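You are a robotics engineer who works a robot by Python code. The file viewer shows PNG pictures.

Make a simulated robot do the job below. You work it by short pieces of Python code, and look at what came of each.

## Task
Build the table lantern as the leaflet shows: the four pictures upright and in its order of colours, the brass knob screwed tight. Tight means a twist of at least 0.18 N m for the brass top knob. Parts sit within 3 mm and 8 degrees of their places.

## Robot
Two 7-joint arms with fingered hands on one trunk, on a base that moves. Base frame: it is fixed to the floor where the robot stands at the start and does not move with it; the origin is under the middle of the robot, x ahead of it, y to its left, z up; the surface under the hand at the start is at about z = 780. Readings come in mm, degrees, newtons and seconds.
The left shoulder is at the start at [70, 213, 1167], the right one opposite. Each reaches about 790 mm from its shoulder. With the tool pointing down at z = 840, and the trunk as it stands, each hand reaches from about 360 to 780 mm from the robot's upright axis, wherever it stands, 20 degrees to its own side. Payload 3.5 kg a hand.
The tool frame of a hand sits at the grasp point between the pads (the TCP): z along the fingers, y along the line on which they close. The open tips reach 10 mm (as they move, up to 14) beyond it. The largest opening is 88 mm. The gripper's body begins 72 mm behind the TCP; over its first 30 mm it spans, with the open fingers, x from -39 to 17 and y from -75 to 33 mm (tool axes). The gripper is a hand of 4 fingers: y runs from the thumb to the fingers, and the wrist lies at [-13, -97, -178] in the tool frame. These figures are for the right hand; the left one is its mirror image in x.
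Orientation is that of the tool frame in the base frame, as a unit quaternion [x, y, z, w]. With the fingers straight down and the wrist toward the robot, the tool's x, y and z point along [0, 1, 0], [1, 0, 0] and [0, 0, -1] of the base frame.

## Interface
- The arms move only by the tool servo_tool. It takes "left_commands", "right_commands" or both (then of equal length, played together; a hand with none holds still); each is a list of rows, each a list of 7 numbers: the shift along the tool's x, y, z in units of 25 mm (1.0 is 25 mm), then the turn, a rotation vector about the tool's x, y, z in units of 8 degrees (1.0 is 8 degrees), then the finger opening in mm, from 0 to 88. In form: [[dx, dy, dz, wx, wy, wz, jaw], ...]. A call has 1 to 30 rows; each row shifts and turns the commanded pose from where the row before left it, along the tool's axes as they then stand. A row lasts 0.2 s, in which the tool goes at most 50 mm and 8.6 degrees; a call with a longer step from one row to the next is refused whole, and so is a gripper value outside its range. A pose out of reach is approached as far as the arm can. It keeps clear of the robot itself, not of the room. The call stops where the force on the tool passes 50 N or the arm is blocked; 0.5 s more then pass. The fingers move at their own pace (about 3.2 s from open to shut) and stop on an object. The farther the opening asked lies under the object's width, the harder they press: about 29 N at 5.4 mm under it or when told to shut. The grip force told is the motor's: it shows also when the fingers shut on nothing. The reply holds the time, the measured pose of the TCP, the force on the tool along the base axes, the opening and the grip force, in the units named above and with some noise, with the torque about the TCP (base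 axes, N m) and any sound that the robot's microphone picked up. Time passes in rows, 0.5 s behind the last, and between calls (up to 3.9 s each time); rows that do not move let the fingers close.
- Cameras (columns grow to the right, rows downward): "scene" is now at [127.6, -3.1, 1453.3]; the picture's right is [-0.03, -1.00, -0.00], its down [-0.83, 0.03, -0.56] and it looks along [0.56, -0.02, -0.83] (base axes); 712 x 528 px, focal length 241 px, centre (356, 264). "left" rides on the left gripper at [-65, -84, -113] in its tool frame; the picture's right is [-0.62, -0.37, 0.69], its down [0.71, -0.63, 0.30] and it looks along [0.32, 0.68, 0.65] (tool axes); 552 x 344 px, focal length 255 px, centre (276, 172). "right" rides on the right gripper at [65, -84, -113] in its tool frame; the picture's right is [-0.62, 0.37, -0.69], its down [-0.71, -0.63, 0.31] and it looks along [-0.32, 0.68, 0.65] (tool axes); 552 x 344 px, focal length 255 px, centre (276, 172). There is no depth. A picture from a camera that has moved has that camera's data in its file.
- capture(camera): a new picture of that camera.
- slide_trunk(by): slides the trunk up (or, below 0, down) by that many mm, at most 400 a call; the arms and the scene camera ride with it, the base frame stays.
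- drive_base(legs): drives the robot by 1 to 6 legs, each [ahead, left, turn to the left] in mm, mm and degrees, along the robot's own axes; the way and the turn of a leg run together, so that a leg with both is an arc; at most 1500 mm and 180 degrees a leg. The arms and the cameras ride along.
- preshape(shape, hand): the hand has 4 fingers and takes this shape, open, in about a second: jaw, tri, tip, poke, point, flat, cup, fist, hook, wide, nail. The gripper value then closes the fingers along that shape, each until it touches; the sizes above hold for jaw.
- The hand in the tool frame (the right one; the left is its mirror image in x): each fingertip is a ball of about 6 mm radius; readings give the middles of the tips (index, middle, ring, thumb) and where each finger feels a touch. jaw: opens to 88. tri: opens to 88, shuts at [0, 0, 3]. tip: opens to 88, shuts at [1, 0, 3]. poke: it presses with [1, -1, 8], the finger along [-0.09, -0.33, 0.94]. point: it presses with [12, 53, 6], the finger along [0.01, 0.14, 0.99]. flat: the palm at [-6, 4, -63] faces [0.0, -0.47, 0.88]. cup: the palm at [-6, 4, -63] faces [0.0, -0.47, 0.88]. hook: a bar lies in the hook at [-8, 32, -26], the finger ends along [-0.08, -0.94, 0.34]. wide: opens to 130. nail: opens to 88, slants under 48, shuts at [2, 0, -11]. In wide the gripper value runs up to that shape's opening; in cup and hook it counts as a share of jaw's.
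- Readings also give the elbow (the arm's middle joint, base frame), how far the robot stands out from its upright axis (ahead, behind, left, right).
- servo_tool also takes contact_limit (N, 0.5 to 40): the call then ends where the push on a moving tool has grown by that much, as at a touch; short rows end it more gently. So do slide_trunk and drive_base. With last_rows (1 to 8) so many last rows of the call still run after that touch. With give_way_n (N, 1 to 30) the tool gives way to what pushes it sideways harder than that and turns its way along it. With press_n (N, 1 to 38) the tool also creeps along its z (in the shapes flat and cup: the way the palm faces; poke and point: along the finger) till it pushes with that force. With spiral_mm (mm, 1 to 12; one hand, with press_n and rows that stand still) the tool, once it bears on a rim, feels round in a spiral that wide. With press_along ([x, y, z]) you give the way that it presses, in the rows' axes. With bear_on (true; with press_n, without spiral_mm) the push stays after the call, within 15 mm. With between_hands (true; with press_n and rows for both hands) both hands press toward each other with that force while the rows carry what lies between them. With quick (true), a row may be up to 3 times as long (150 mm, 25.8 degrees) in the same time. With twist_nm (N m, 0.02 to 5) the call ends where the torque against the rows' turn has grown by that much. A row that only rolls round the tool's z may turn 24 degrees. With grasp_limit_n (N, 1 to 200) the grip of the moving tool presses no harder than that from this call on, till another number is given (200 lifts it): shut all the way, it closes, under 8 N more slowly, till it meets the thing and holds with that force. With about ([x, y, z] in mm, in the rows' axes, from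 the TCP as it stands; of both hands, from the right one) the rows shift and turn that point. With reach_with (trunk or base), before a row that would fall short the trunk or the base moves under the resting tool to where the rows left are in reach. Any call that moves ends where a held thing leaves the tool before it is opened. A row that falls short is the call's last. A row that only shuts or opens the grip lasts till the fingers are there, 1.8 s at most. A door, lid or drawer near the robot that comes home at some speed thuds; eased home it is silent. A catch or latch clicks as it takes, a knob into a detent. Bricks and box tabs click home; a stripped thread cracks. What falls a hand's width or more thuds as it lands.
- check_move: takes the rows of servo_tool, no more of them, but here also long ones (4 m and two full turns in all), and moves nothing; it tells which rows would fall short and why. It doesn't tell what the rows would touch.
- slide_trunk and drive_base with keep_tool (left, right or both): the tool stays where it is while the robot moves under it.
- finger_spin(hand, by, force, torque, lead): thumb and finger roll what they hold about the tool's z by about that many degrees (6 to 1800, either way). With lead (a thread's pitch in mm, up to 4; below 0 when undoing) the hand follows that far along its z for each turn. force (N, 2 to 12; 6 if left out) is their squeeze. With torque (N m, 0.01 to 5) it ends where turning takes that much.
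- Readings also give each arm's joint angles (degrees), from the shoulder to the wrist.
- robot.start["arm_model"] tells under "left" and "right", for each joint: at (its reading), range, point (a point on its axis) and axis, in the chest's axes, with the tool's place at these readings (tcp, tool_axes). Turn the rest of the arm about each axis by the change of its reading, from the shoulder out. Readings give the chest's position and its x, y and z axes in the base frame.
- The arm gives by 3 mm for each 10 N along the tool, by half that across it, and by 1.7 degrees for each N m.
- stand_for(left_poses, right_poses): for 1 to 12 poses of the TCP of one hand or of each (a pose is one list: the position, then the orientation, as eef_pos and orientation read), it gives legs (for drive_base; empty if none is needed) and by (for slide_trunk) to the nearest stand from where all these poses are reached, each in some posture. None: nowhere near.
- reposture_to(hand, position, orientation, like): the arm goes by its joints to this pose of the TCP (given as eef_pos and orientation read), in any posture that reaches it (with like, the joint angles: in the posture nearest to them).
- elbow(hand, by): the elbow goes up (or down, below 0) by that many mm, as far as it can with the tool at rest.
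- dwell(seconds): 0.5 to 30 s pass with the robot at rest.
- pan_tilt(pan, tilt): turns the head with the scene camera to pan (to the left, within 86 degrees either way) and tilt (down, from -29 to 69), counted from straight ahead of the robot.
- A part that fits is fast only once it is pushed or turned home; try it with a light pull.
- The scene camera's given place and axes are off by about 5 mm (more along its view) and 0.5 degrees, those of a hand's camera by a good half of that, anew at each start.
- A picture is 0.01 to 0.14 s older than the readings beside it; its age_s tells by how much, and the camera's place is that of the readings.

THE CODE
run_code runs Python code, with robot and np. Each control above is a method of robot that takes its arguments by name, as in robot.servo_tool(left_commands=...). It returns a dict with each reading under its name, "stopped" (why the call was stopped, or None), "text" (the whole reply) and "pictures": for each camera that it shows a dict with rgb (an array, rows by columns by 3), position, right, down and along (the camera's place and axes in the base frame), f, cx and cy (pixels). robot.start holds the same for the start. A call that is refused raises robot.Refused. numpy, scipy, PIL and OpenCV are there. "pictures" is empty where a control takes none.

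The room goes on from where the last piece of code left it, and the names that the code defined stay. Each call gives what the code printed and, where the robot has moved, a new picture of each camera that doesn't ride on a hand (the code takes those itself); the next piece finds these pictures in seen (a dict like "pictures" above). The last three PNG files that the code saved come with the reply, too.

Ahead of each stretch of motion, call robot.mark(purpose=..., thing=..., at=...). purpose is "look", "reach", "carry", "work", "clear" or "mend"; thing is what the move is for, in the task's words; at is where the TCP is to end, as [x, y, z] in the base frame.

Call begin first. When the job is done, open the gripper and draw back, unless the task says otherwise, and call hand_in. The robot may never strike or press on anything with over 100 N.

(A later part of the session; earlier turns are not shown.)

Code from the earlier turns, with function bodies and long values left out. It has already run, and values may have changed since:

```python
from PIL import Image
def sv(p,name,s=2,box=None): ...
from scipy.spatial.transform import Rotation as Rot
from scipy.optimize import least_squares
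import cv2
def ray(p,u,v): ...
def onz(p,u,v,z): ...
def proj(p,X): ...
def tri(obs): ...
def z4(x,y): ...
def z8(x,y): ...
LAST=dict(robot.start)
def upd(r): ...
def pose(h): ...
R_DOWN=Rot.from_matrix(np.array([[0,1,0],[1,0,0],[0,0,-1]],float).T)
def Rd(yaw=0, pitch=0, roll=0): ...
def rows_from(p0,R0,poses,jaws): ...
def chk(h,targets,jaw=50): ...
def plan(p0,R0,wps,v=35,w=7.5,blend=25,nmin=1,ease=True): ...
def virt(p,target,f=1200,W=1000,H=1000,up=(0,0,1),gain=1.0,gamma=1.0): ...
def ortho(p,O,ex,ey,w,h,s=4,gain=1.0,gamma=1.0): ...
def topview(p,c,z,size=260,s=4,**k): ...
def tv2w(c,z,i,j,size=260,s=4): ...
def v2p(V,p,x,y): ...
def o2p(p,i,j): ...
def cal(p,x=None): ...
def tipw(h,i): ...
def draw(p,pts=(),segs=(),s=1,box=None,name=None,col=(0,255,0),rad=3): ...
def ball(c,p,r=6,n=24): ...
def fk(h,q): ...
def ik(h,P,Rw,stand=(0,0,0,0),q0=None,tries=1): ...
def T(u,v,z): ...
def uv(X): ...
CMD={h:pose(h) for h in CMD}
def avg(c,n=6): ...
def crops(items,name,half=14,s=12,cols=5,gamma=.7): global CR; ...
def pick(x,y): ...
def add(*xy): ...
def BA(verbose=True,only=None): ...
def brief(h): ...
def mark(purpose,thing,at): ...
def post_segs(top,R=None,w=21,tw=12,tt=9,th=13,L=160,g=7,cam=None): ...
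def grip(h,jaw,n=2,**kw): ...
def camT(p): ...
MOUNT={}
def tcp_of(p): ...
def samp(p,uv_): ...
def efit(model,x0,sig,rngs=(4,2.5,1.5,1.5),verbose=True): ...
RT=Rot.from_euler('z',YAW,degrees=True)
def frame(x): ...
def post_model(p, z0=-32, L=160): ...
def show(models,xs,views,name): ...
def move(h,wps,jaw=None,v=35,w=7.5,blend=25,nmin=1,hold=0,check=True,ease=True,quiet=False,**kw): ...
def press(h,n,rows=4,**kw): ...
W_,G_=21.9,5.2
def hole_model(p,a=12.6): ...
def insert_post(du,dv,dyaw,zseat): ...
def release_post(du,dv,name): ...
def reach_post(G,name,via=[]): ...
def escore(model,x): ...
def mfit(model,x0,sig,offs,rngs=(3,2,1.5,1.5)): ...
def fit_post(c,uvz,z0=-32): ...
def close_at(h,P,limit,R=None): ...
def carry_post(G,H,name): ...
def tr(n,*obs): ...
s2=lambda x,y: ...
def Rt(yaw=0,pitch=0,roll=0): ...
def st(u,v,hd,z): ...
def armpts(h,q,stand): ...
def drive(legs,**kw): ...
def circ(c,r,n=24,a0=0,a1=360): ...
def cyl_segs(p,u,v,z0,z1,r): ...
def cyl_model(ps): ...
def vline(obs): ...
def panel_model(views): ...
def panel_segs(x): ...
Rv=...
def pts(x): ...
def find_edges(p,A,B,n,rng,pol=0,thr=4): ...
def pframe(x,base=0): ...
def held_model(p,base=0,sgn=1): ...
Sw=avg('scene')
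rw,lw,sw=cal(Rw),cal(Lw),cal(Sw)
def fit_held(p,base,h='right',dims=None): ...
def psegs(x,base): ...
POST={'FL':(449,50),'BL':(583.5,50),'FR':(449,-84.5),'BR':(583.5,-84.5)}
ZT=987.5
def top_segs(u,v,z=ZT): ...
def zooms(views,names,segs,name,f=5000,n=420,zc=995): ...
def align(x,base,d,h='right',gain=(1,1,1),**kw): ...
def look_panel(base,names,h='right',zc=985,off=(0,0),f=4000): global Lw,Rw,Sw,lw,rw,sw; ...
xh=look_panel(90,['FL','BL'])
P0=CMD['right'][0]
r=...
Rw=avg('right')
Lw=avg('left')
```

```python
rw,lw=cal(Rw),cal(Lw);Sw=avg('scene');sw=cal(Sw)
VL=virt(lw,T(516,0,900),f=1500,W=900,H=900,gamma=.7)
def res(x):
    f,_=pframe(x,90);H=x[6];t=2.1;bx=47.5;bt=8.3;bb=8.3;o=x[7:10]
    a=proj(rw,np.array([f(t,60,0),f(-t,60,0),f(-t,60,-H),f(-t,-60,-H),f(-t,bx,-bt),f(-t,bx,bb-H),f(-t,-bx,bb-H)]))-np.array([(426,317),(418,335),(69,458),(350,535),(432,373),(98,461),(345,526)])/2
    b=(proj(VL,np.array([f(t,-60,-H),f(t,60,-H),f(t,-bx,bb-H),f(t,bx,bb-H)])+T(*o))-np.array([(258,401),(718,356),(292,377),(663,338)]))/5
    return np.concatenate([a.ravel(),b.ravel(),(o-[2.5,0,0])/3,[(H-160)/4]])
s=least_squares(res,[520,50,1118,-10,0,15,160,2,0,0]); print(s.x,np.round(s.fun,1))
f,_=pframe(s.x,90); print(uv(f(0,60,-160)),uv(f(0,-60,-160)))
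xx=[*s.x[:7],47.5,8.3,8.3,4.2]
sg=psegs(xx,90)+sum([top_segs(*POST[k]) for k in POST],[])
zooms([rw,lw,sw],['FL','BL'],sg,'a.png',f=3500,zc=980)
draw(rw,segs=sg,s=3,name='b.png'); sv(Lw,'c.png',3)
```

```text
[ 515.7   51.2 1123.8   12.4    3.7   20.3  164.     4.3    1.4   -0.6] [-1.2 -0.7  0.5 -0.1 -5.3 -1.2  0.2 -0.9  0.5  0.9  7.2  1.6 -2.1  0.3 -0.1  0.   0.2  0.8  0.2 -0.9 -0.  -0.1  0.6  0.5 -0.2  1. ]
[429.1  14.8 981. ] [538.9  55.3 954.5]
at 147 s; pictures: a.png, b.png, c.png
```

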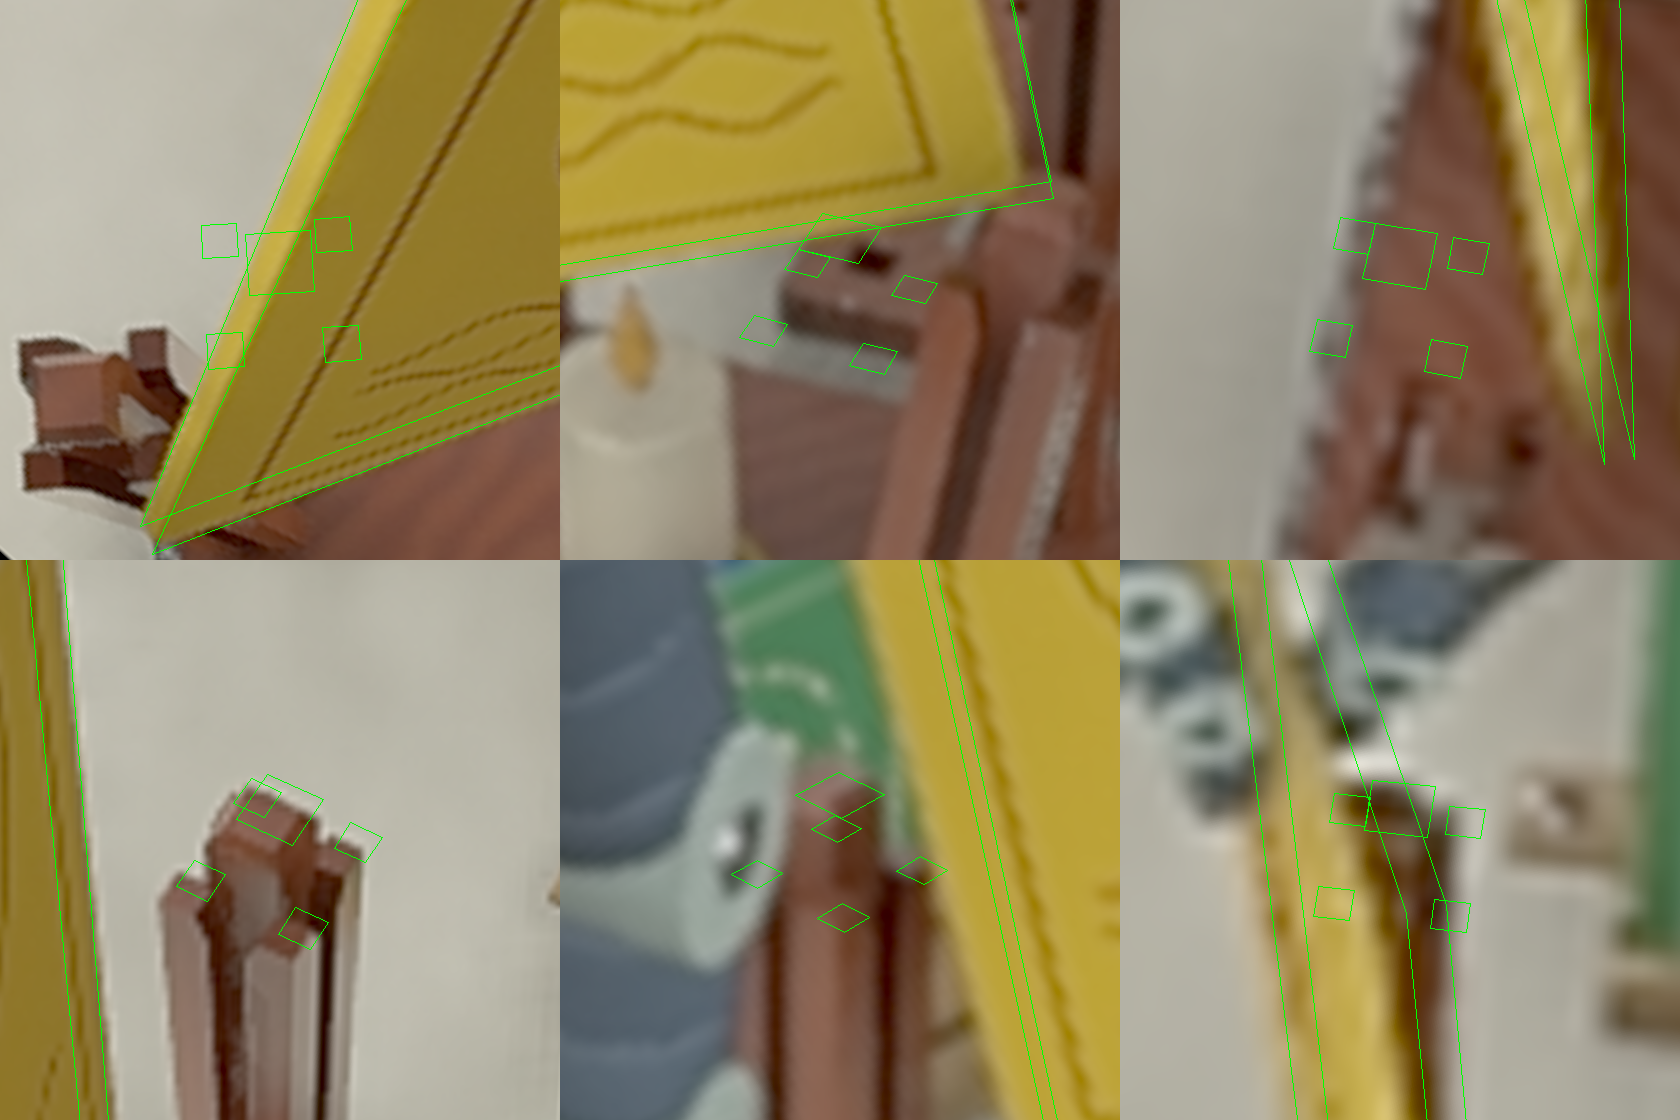

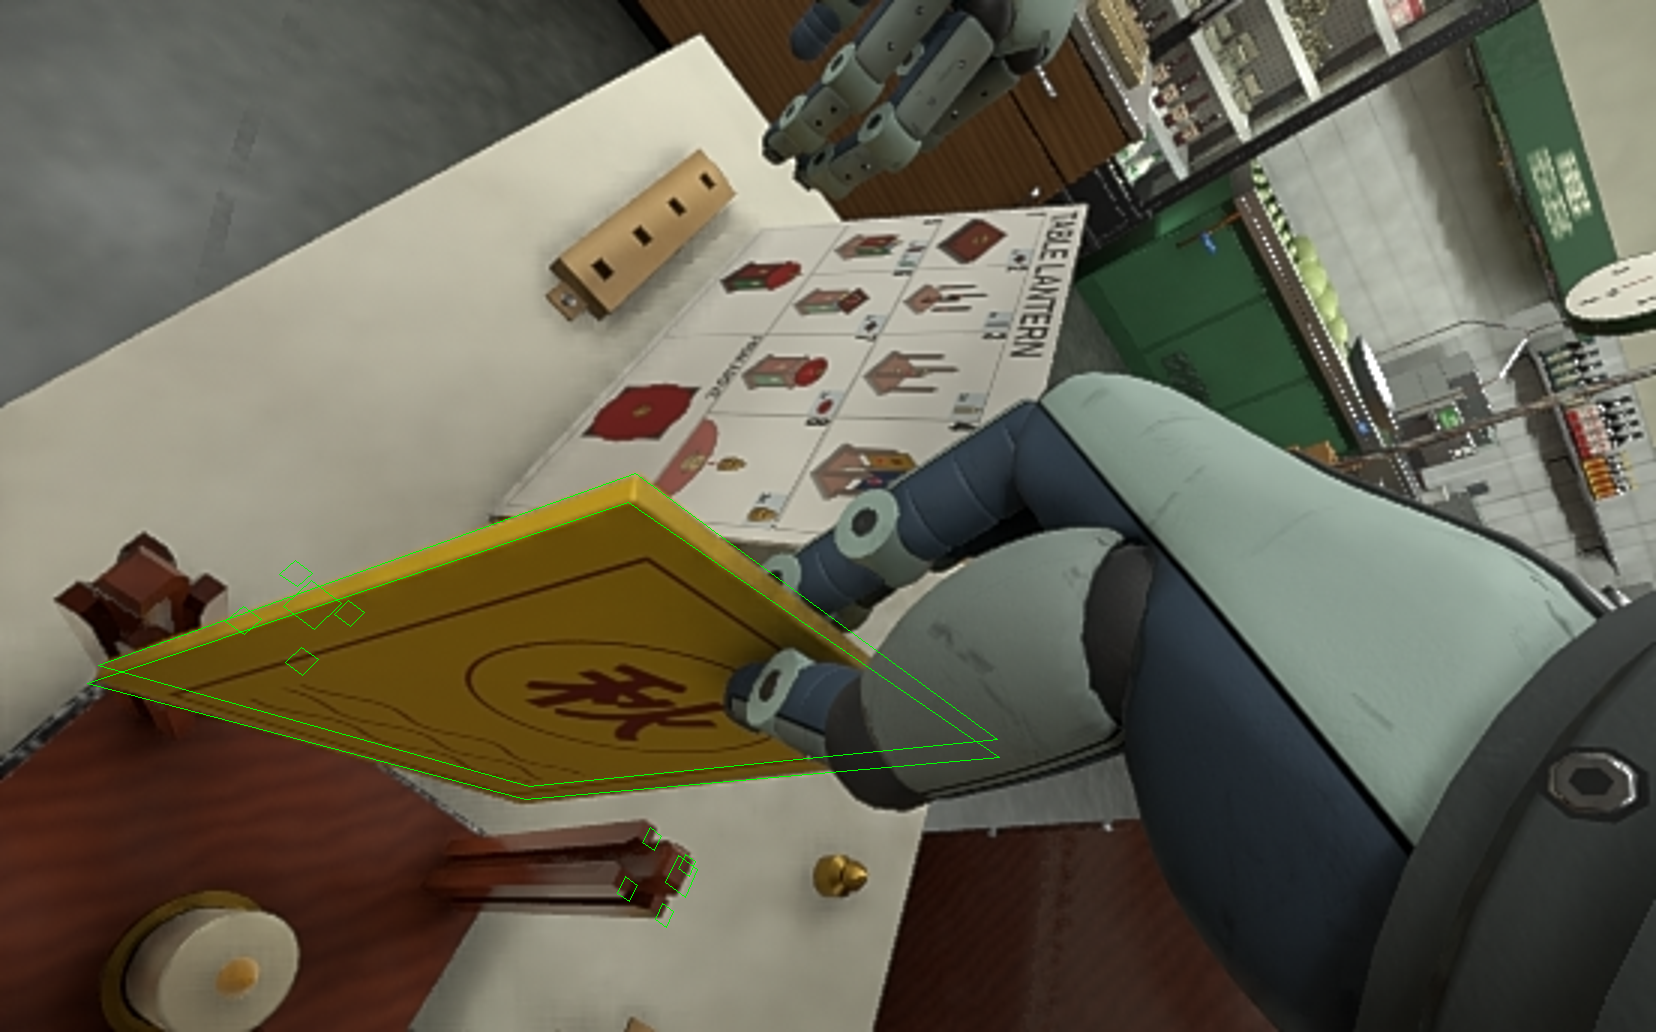

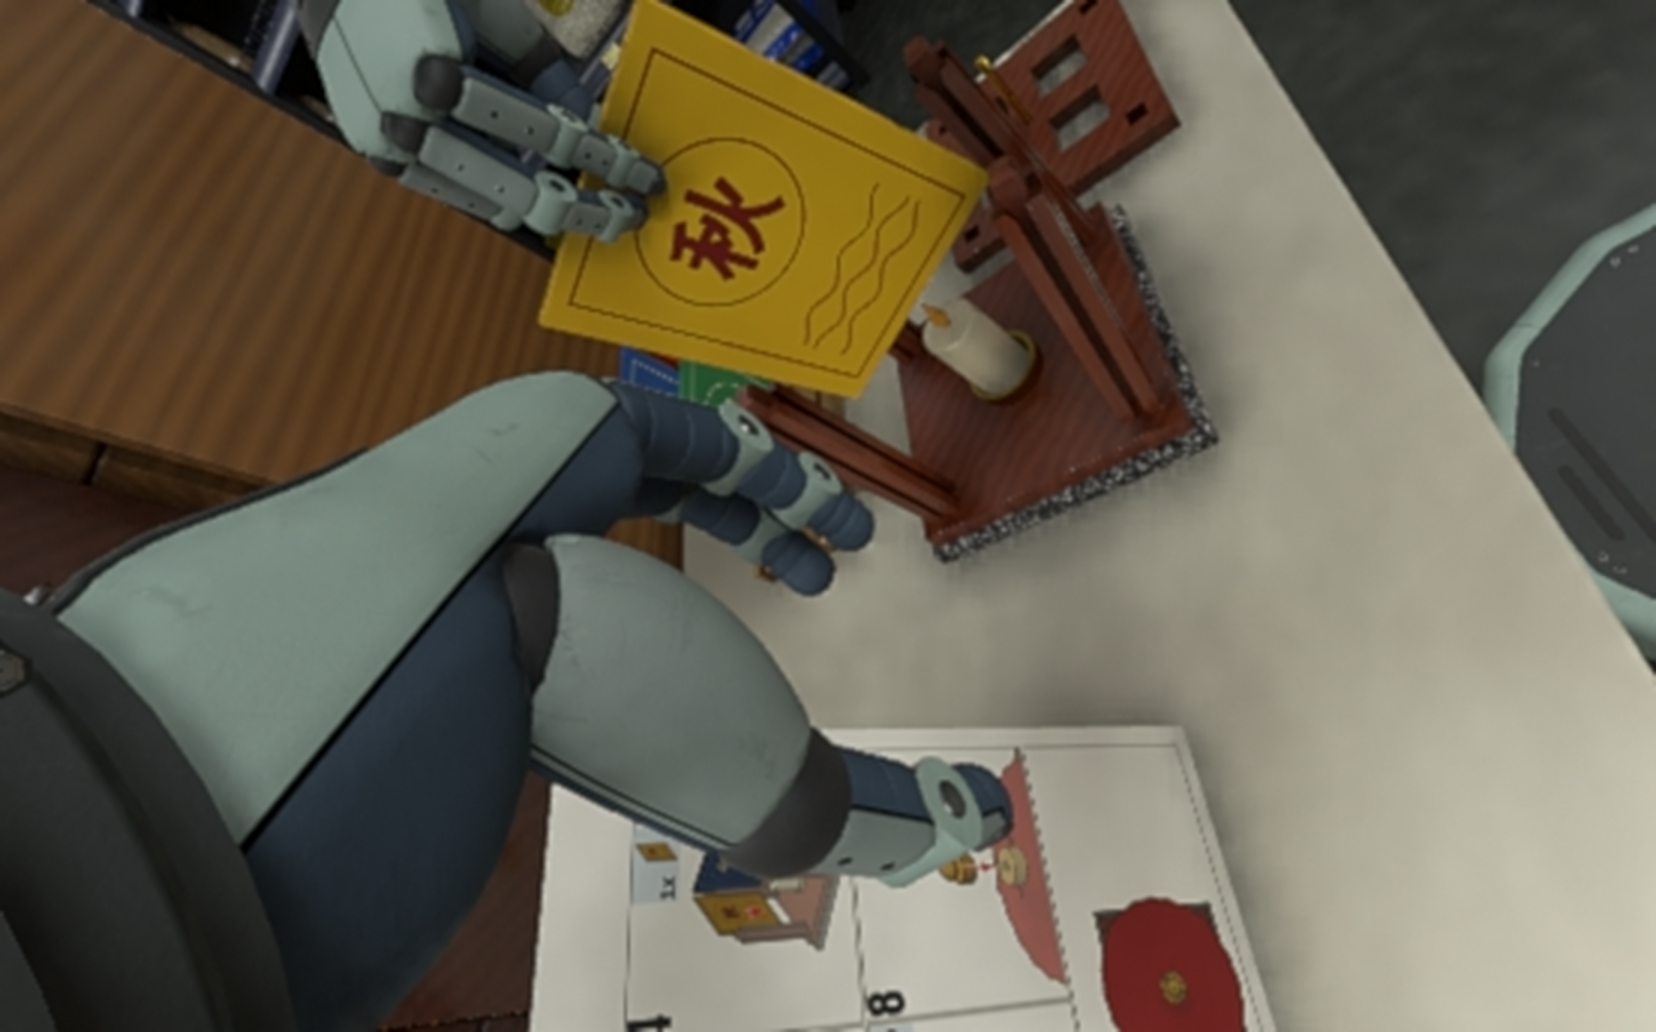

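```python
mark('mend','yellow picture',T(560,-80,1165))
P0,Q=CMD['right']; Rb=RT*Rot.from_euler('z',90,degrees=True)
dR=Rb*Rot.from_rotvec(-np.radians(s.x[3:6]))*Rb.inv()
r=move('right',[(P0+T(0,-3,55),None),(T(560,-80,1165),dR*Q)],v=20,w=5,blend=15,hold=1)
Rw=avg('right');Lw=avg('left');Sw=avg('scene'); rw,lw,sw=cal(Rw),cal(Lw),cal(Sw)
sv(Rw,'b.png',2.5)
VV=[virt(p,T(440,45,900),f=4*np.linalg.norm(p['position']-T(440,45,900)),W=560,H=900,gamma=.6) for p in (rw,lw,sw)]
Image.fromarray(np.hstack([np.array(draw(v_,segs=post_segs(T(449,50,ZT),w=22,L=158))) for v_ in VV])).save('a.png')
```

```text
right t 150.1 uvz [ 559.9  -78.4 1167.1] ypr [ 56.9   8.3 -12. ] Fuv [0.1 0.4 0.7] Muv [-0.03, 0.03, -0.01] w 0.0 g 20.4 stop None
     right_fingertips: [[9.5, 3.3, 4.2], [-6.9, 4.1, 4.8], [-21.0, -3.5, -55.0], [0.4, -8.6, 1.5]]
     right_touch: [[8.5, -0.2, 3.2], [-7.4, 1.3, 3.0], -, [2.1, -4.0, 1.7]]
at 150 s; pictures: scene, b.png, a.png
```

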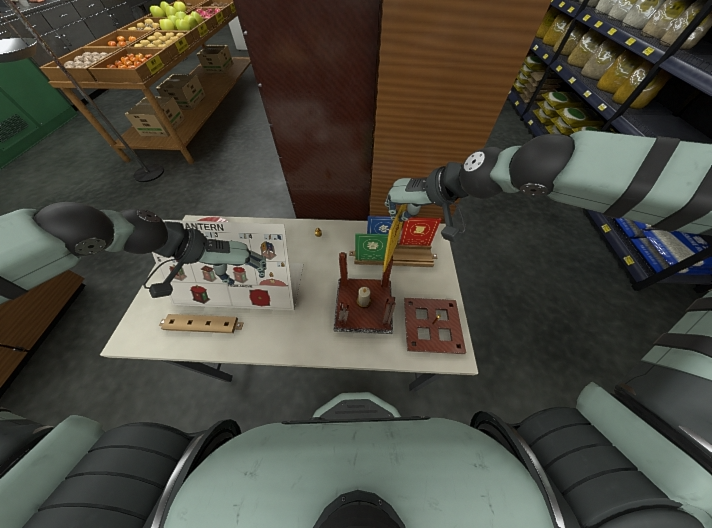

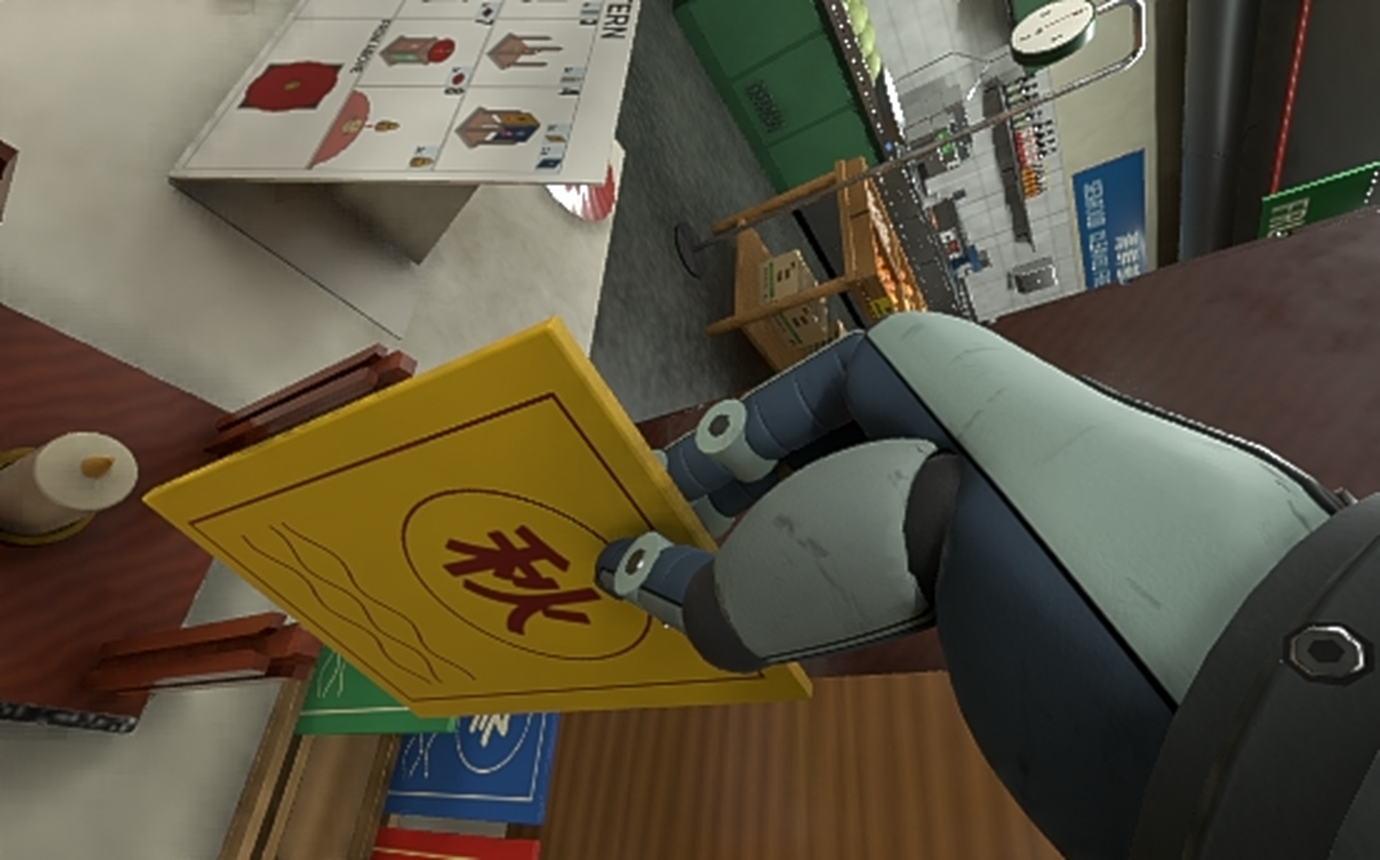

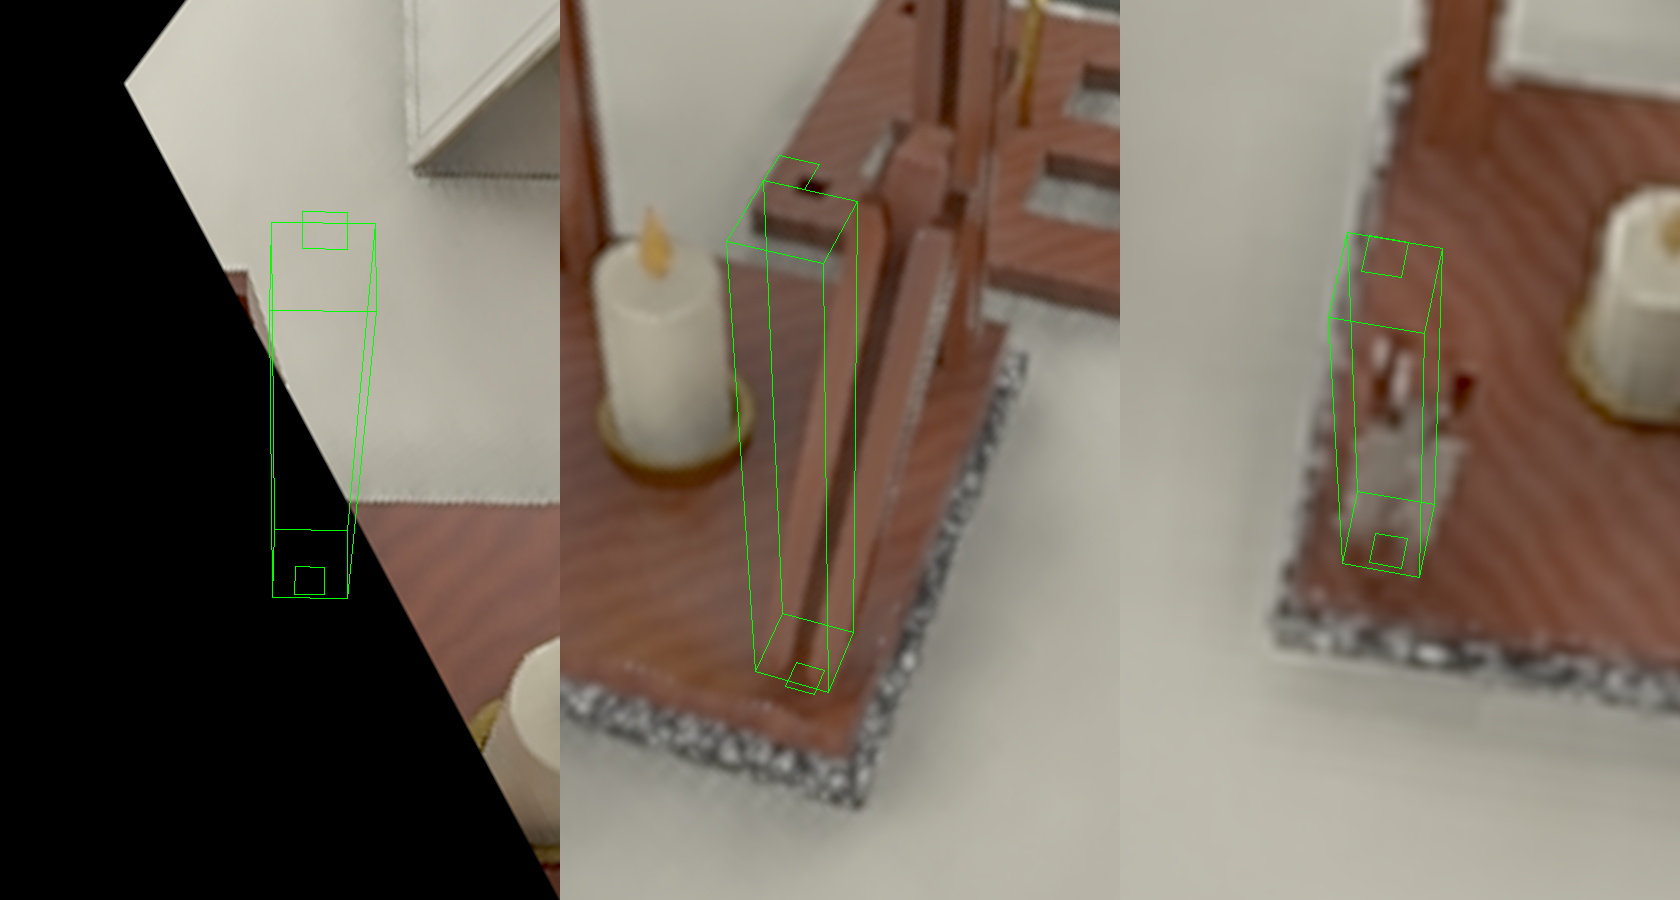

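```python
foot=T(449,50,818); ax=T(422,35,988)-foot; ax/=np.linalg.norm(ax)
def rot_to(a,b):
    c=np.cross(a,b); return Rot.from_rotvec(c/np.linalg.norm(c)*np.arcsin(np.linalg.norm(c)))
Qp=rot_to(np.array([0,0,1.]),ax)*Rt(0)
mark('mend','near left corner post',foot+ax*139)
r=move('left',[(foot+ax*235,Qp),(foot+ax*200,None)],jaw=46,v=30,hold=1)
Lx=avg('left');cx=cal(Lx);Sx=avg('scene')
Rp=rot_to(np.array([0,0,1.]),ax)*RT
draw(virt(cx,foot+ax*110,f=1700,W=800,H=900,gamma=.6),segs=post_segs(foot+ax*172,Rp,w=22,L=158),name='a.png')
```

```text
NOT MOVED: left hand would fall short: row 6, 7, 8, 9, 10 (row 6: joint 4 at its end (1 is at the shoulder); short by 25.0 mm and 7.0 degrees; another posture of the arm reaches the last pose; with reach_with the robot looks for a place from which the rows are in reach)
left fingertips at the last pose, as now bent (base frame): [[445.0, -58.0, 1015.0], [448.0, -44.0, 1017.0], [405.0, -26.0, 1061.0], [384.0, -39.0, 1006.0]]
at 150 s; pictures: scene, a.png
```

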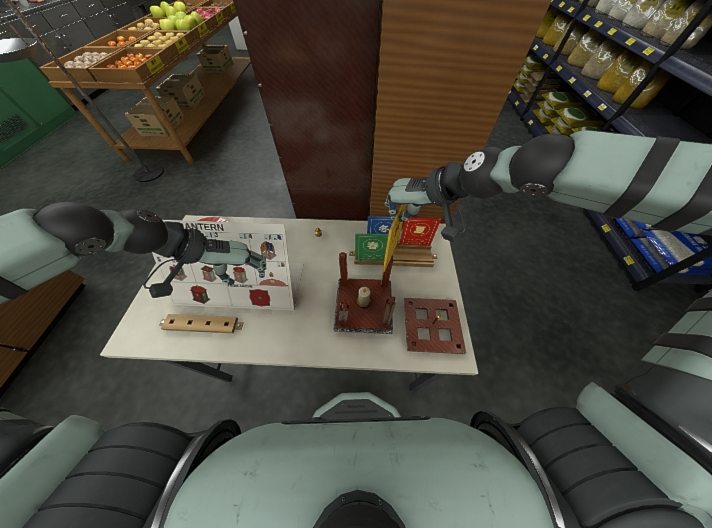

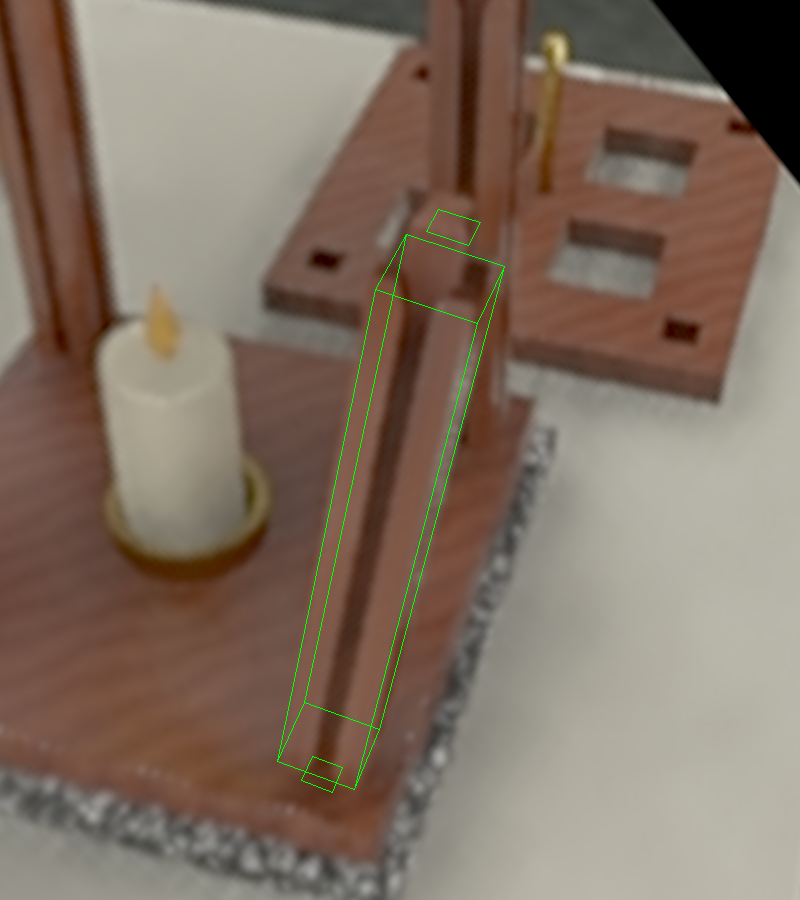

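```python
foot=T(449,50,820); ax=T(423.5,35,990)-foot; ax/=np.linalg.norm(ax)
Qp=rot_to(np.array([0,0,1.]),ax)*Rt(-90)
print(chk('left',[(foot+ax*225,Qp),(foot+ax*139,Qp),(T(449,50,955),Rt(-90))])['text'][:200])
r=move('left',[(foot+ax*230,Qp),(foot+ax*198,None)],jaw=46,v=30,hold=1)
Lx=avg('left');cx=cal(Lx);Sx=avg('scene')
Rp=rot_to(np.array([0,0,1.]),ax)*RT
draw(virt(cx,foot+ax*130,f=1700,W=800,H=900,gamma=.6),segs=post_segs(foot+ax*172,Rp,w=22,L=158),name='a.png')
```

```text
every row is in reach
left fingertips at the last pose, as now bent (base frame): [[436.0, -68.0, 953.0], [451.0, -71.0, 953.0], [471.0, -36.0, 1003.0], [455.0, -5.0, 953.0]]
left t 152.9 uvz [ 419.5   33.5 1017.8] ypr [-100.3   -4.7    8.3] Fuv [-0.6  0.6 -0.1] Muv [-0.01, 0.01, 0.0] w 45.7 g 0.1 stop None
     left_fingertips: [[-6.4, 28.6, 3.1], [7.4, 29.1, 3.2], [21.0, -6.7, -46.9], [0.1, -29.6, 3.0]]
at 153 s; pictures: scene, a.png
```

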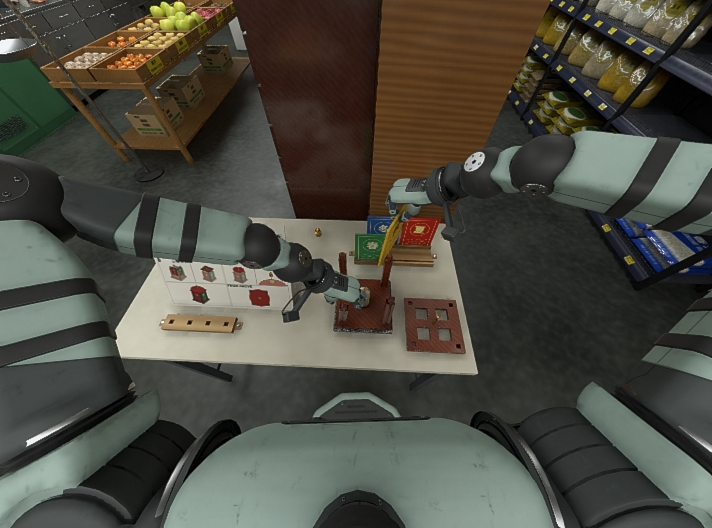

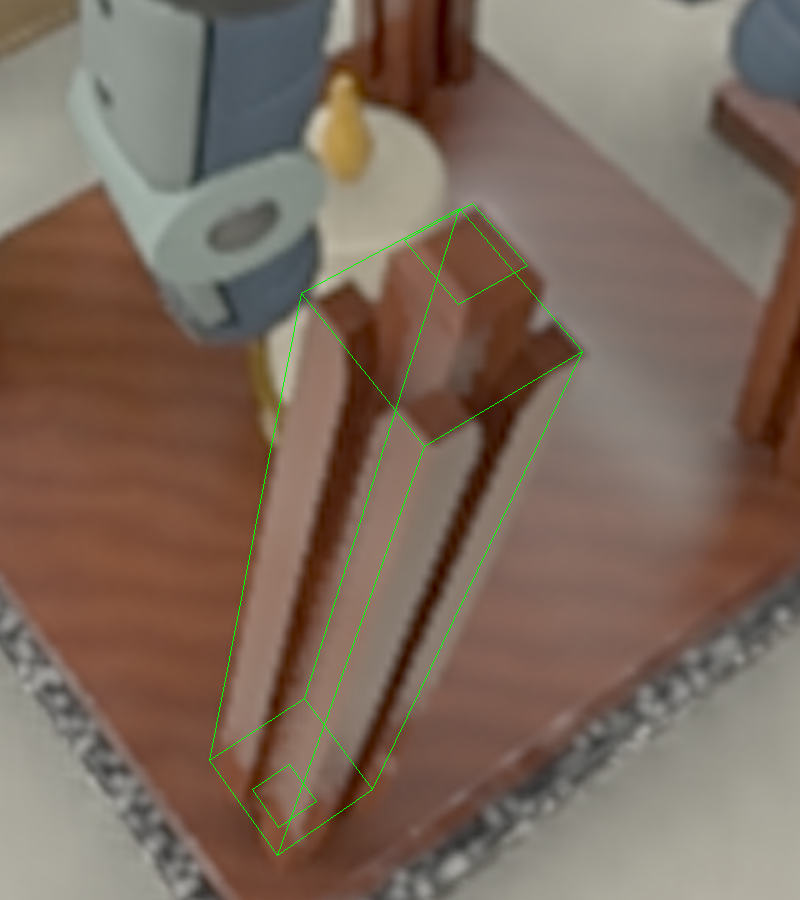

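```python
brief('right'); Rx=avg('right')
Image.fromarray(np.vstack([cv2.resize(p['rgb'].astype('uint8'),None,fx=2,fy=2,interpolation=cv2.INTER_CUBIC) for p in (Rw,Rx)])).save('a.png')
```

```text
right t 152.9 uvz [ 558.4  -79.2 1166.6] ypr [ 56.9   8.3 -12. ] Fuv [ 0.2 -0.4 -1. ] Muv [-0.02, 0.01, 0.0] w 0.0 g 19.9 stop None
     right_fingertips: [[7.9, 3.1, 3.3], [-8.7, 1.7, 1.9], [-21.0, -3.5, -55.0], [2.5, -9.6, 2.3]]
     right_touch: [[8.5, -0.3, 3.4], [-8.1, -0.8, 2.1], -, [1.7, -5.1, 2.3]]
at 153 s; pictures: a.png
```

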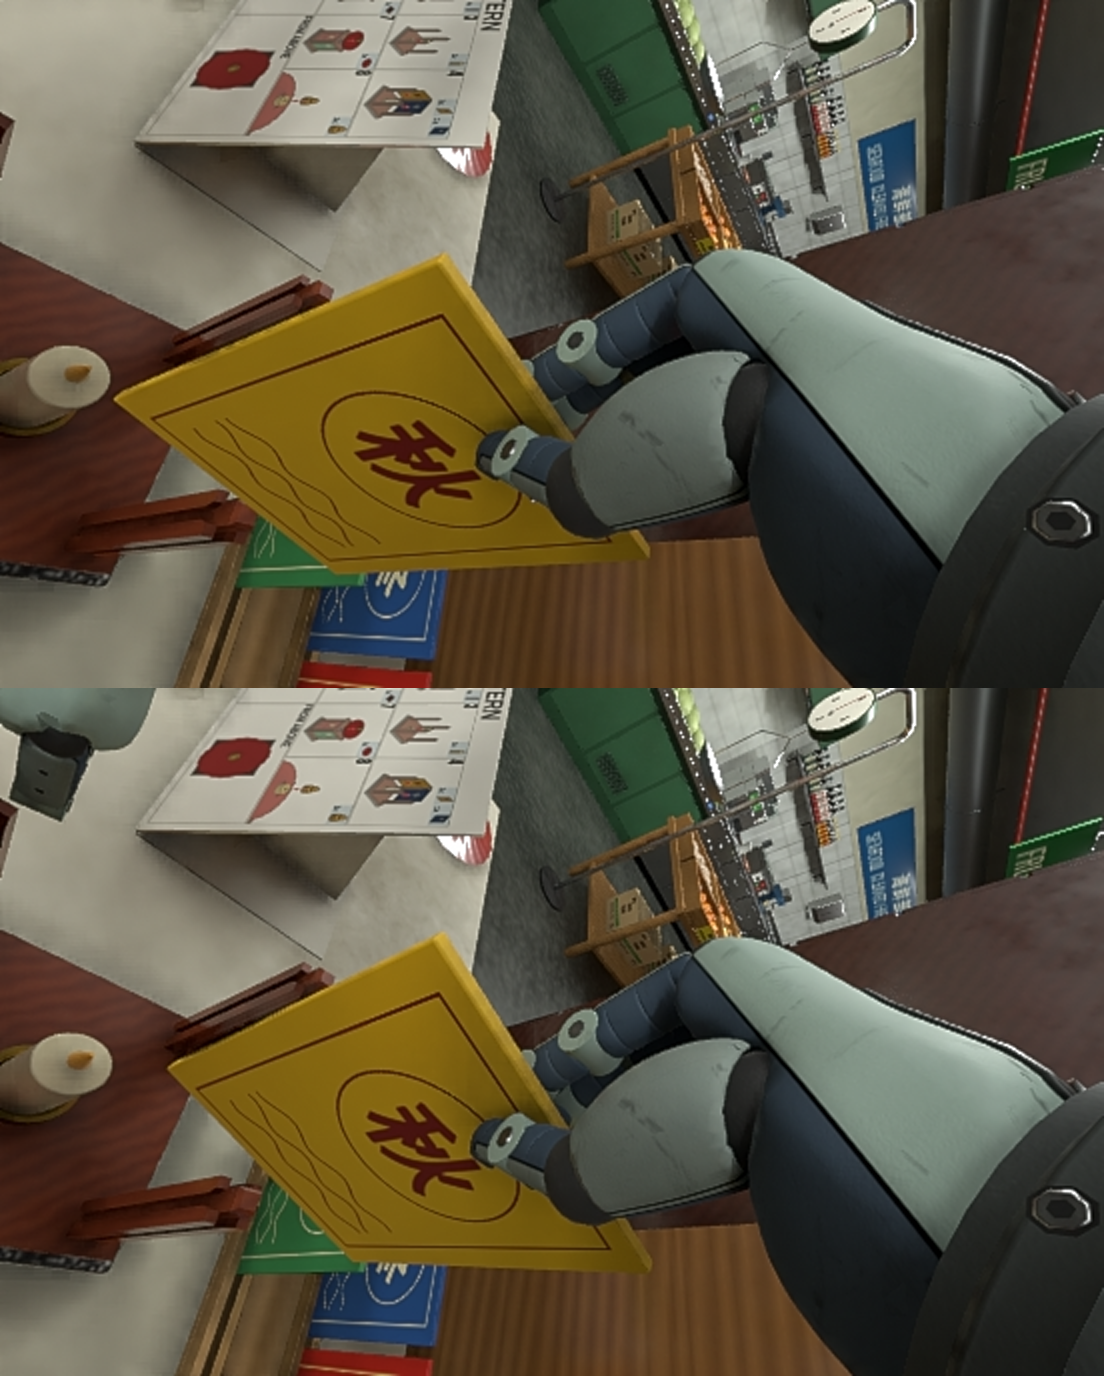

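```python
PD=[160,47.5,8.3,8.3,4.2]
def tool_rel(x,base,p,h='right'):
    f,R=pframe(x,base); Q=Rot.from_matrix(camT(p))*MOUNT[h][1].inv(); P0=p['position']-Q.apply([63.5,-84,-113.8] if h=='right' else [-65.5,-83.2,-113.5])
    return Q.inv().apply(f(0,0,0)-P0),np.degrees(((Q*R_DOWN.inv()).inv()*R).as_rotvec())
def fit_corners(p,base,x0,obs):
    def res(x):
        f,_=pframe(x,base);H,bx,bt,bb,t=PD;t=t/2
        return (proj(p,np.array([f(-t,bx,-bt),f(-t,bx,bb-H),f(-t,-bx,bb-H),f(-t,-60,-H),f(-t,-60,0),f(t,60,0)]))-obs).ravel()
    s=least_squares(res,x0); print(np.round(s.fun,1)); return np.array([*s.x,*PD])
for p,obs in [(Rw,np.array([(442,316),(154,418),(330,559),(331,573),(648,557),(444,253)])/2),(Rx,np.array([(440,993-688),(198,1089-688),(344,1247-688),(348,1259-688),(648,1272-688),(442,933-688)])/2)]:
    x=fit_corners(cal(p),90,[560,-80,1185,0,0,-20],obs); x=efit(held_model(cal(p),90),x,[3,3,3,2,2,3,3,.3,1,1,.3],rngs=(2,1.2,1.2)); print(tool_rel(x,90,p))
print(tool_rel([687.85,-206.67,972.62,1.43,0.99,2.98],0,Rv))
```

```text
[-0.1 -0.2 -0.2  0.5 -1.2 -0.5  1.7  0.  -0.6  0.4  0.4 -0.2]
fit [557.71, -82.6, 1182.19, -0.11, 0.2, -20.68, 157.68, 47.89, 8.69, 7.53, 4.22] sd [0.2, 0.21, 0.29, 0.12, 0.12, 0.12, 0.93, 0.08, 0.25, 0.34, 0.29] rms px 0.18 n 140
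(array([ -4.1,  -1.8, -16.3]), array([12. ,  8.2,  2.6]))
[-0.4  0.5 -0.3  0.3 -0.2 -1.3  0.9  1.1 -0.5  0.1  0.6 -0.6]
fit [553.77, -87.77, 1182.86, -3.61, -4.38, -27.41, 155.7, 47.53, 8.56, 7.35, 4.22] sd [0.2, 0.22, 0.3, 0.1, 0.12, 0.11, 0.94, 0.08, 0.28, 0.37, 0.29] rms px 0.22 n 142
(array([ -2.2,  -5.1, -17.6]), array([ 9. ,  3.8, -4.4]))
(array([ -0.1,  -6.4, -17.9]), array([1.7, 0.8, 2.8]))
at 153 s; pictures: none, as the robot has not moved
```

```python
PD=[157,47.6,8.5,7.6,4.2]
XP=x.copy()
def track(base=90,quiet=False):
    global XP
    p=avg('right',3); c=cal(p); m=held_model(c,base); x0=np.array([*XP[:6],*PD])
    XP=mfit(m,x0,[4,4,3,5,5,5,.01,.01,.01,.01,.01],[(0,0,0,a,b,g) for a in(-2,0,2) for b in (-3,0,3) for g in(-3,0,3)],rngs=(6,4,2,1.2)); print(LAST['t'],tool_rel(XP,base,p),LAST['right_fingertips']); return p
r=move('left',[(foot+ax*139+T(0,-0.5,0),None)],v=20,jaw=42)
close_at('left',CMD['left'][0],20)
Lx=avg('left');cx=cal(Lx)
draw(virt(cx,foot+ax*110,f=1200,W=800,H=900,gamma=.6),segs=post_segs(foot+ax*172,Rp,w=22,L=158),name='a.png')
p=track()
```

```text
left t 155.1 uvz [426.6  38.4 956.9] ypr [-100.3   -4.7    8.3] Fuv [0.2 0.4 0.5] Muv [0.01, 0.01, -0.03] w 42.2 g 0.1 stop None
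     left_fingertips: [[-7.1, 27.0, 2.7], [8.3, 26.9, 2.8], [21.0, -6.7, -46.9], [0.5, -26.1, 2.2]]
left t 157.6 uvz [426.9  38.2 955.8] ypr [-100.3   -4.7    8.3] Fuv [-0.5  0.5  0.4] Muv [-0.02, -0.01, 0.03] w 16.2 g 20.2 stop None
     left_mean force: [0.17, 0.02, 0.04]
     left_fingertips: [[-7.9, 12.8, 2.7], [7.8, 13.0, 3.4], [21.3, -6.2, -52.2], [0.1, -14.0, 1.8]]
     left_touch: [[-8.5, 10.0, 3.4], [8.3, 10.0, 3.2], -, [-0.3, -11.3, 1.8]]
fit [554.76, -87.67, 1183.27, -2.48, -3.71, -23.62, 157.0, 47.59, 8.5, 7.6, 4.2] sd [0.2, 0.17, 0.21, 0.08, 0.06, 0.1, 0.01, 0.01, 0.01, 0.01, 0.01] rms px 0.37 n 142
157.6 (array([ -3. ,  -5. , -17.9]), array([10.2,  4.3, -0.6])) [[7.4, 3.4, 4.6], [-8.5, 3.4, 2.7], [-21.0, -3.5, -55.0], [-0.7, -8.1, 1.8]]
at 158 s; pictures: scene, a.png
```

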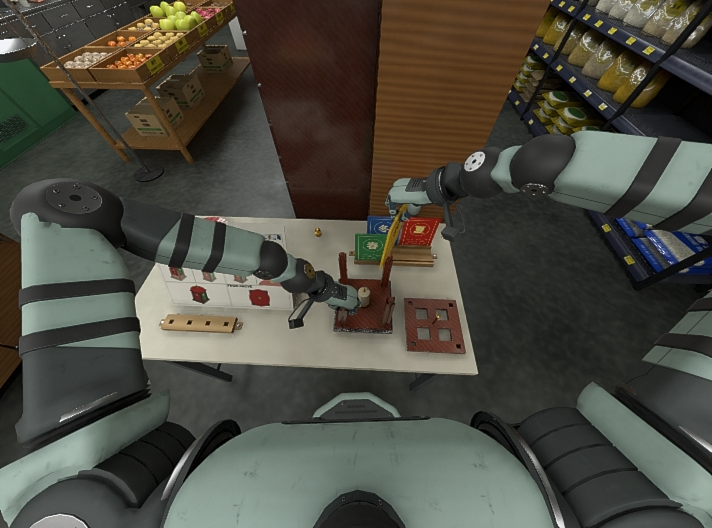

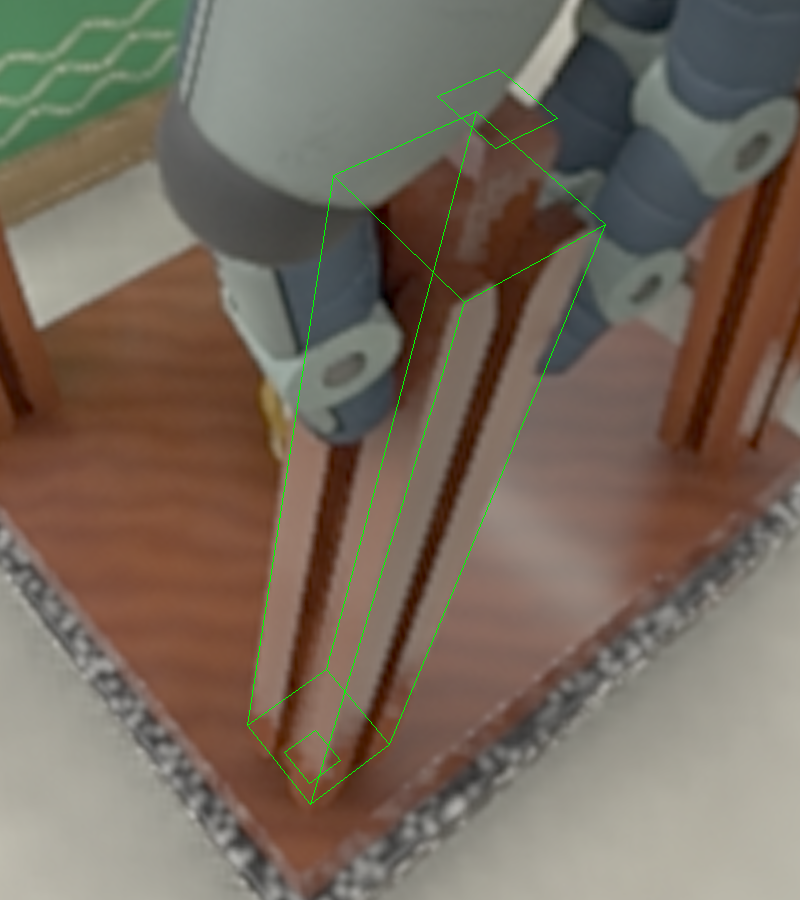

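```python
r=move('left',[(T(449.5,50,958.5),Rt(-90))],v=6,w=2.5,contact_limit=10)
if not r['stopped']:
    r=move('left',[(T(449.5,50,944),None)],v=3,contact_limit=10)
Lx=avg('left');cx=cal(Lx)
def post_model2(p,base,z0=-32,L=158):
    def m(x):
        f,_=pframe(x,base); w,g=x[6]/2,x[7]/2
        return [(p,f(a,b,zs),f(a,b,-L+4),20) for a,b,zs in [(-w,w,z0),(-w,g,z0),(-w,-g,z0),(-g,-w,-12),(g,-w,-12),(w,-w,z0-8),(-w,-w,-20)]]
    return m
x=mfit(post_model2(cx,-90),[449,50,974,0,0,0,W_,G_],[3,3,.01,1.5,1.5,4,.01,.01],[(0,0),(2,2),(-2,-2),(4,4),(-4,-4)]); print(uv(pframe(x,-90)[0](0,0,-158)))
draw(virt(cx,T(449,50,920),f=1200,W=800,H=900,gamma=.6),segs=post_segs(T(449,50,ZT),w=22,L=158),name='a.png')
p=track()
```

```text
left t 159.3 uvz [447.9  52.7 959.6] ypr [-100.8    0.    -0.3] Fuv [-0.2 -0.1 -0.7] Muv [0.0, -0.02, 0.0] w 16.3 g 13.8 stop None
     left_fingertips: [[-6.5, 14.1, 2.6], [7.8, 13.0, 3.4], [20.7, -3.9, -54.9], [-1.4, -15.4, 2.3]]
     left_touch: [[-6.8, 10.0, 3.1], [7.3, 9.0, 2.5], -, [-1.0, -11.6, 1.1]]
left t 161.0 uvz [449.2  51.9 953.8] ypr [-100.8    0.3    0.1] Fuv [-0.2  0.4  1.9] Muv [0.01, 0.04, -0.01] w 16.3 g 19.6 stop stopped in row 6 (left hand): the force on the tool changed by as much as was asked; the commanded pose now lies on the row's line, as far along as the tool got
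     left_fingertips: [[-5.1, 12.5, 2.9], [7.1, 12.9, 2.5], [20.7, -3.9, -54.9], [-0.8, -14.3, 2.1]]
     left_touch: [[-5.6, 10.5, 3.5], [7.0, 10.1, 1.5], -, [-1.3, -12.6, 2.5]]
     stopped in row 6 (left hand): the force on the tool changed by as much as was asked; the commanded pose now lies on the row's line, as far along as the tool got
fit [448.99, 53.47, 974.0, -0.34, -0.06, 2.4, 21.9, 5.2] sd [0.42, 0.58, 0.01, 0.29, 0.41, 0.32, 0.01, 0.01] rms px 0.28 n 133
[448.1  53.3 816. ]
fit [554.34, -89.21, 1185.81, -5.58, -5.73, -17.18, 157.0, 47.59, 8.5, 7.6, 4.2] sd [0.34, 0.3, 0.4, 0.11, 0.09, 0.16, 0.01, 0.01, 0.01, 0.01, 0.01] rms px 0.78 n 118
161.0 (array([ -3.9,  -6.3, -20.6]), array([8. , 1. , 5.6])) [[6.8, 0.8, 3.7], [-8.1, 6.0, 3.4], [-21.0, -3.5, -55.0], [-1.4, -8.2, 2.1]]
at 161 s; pictures: scene, a.png
```

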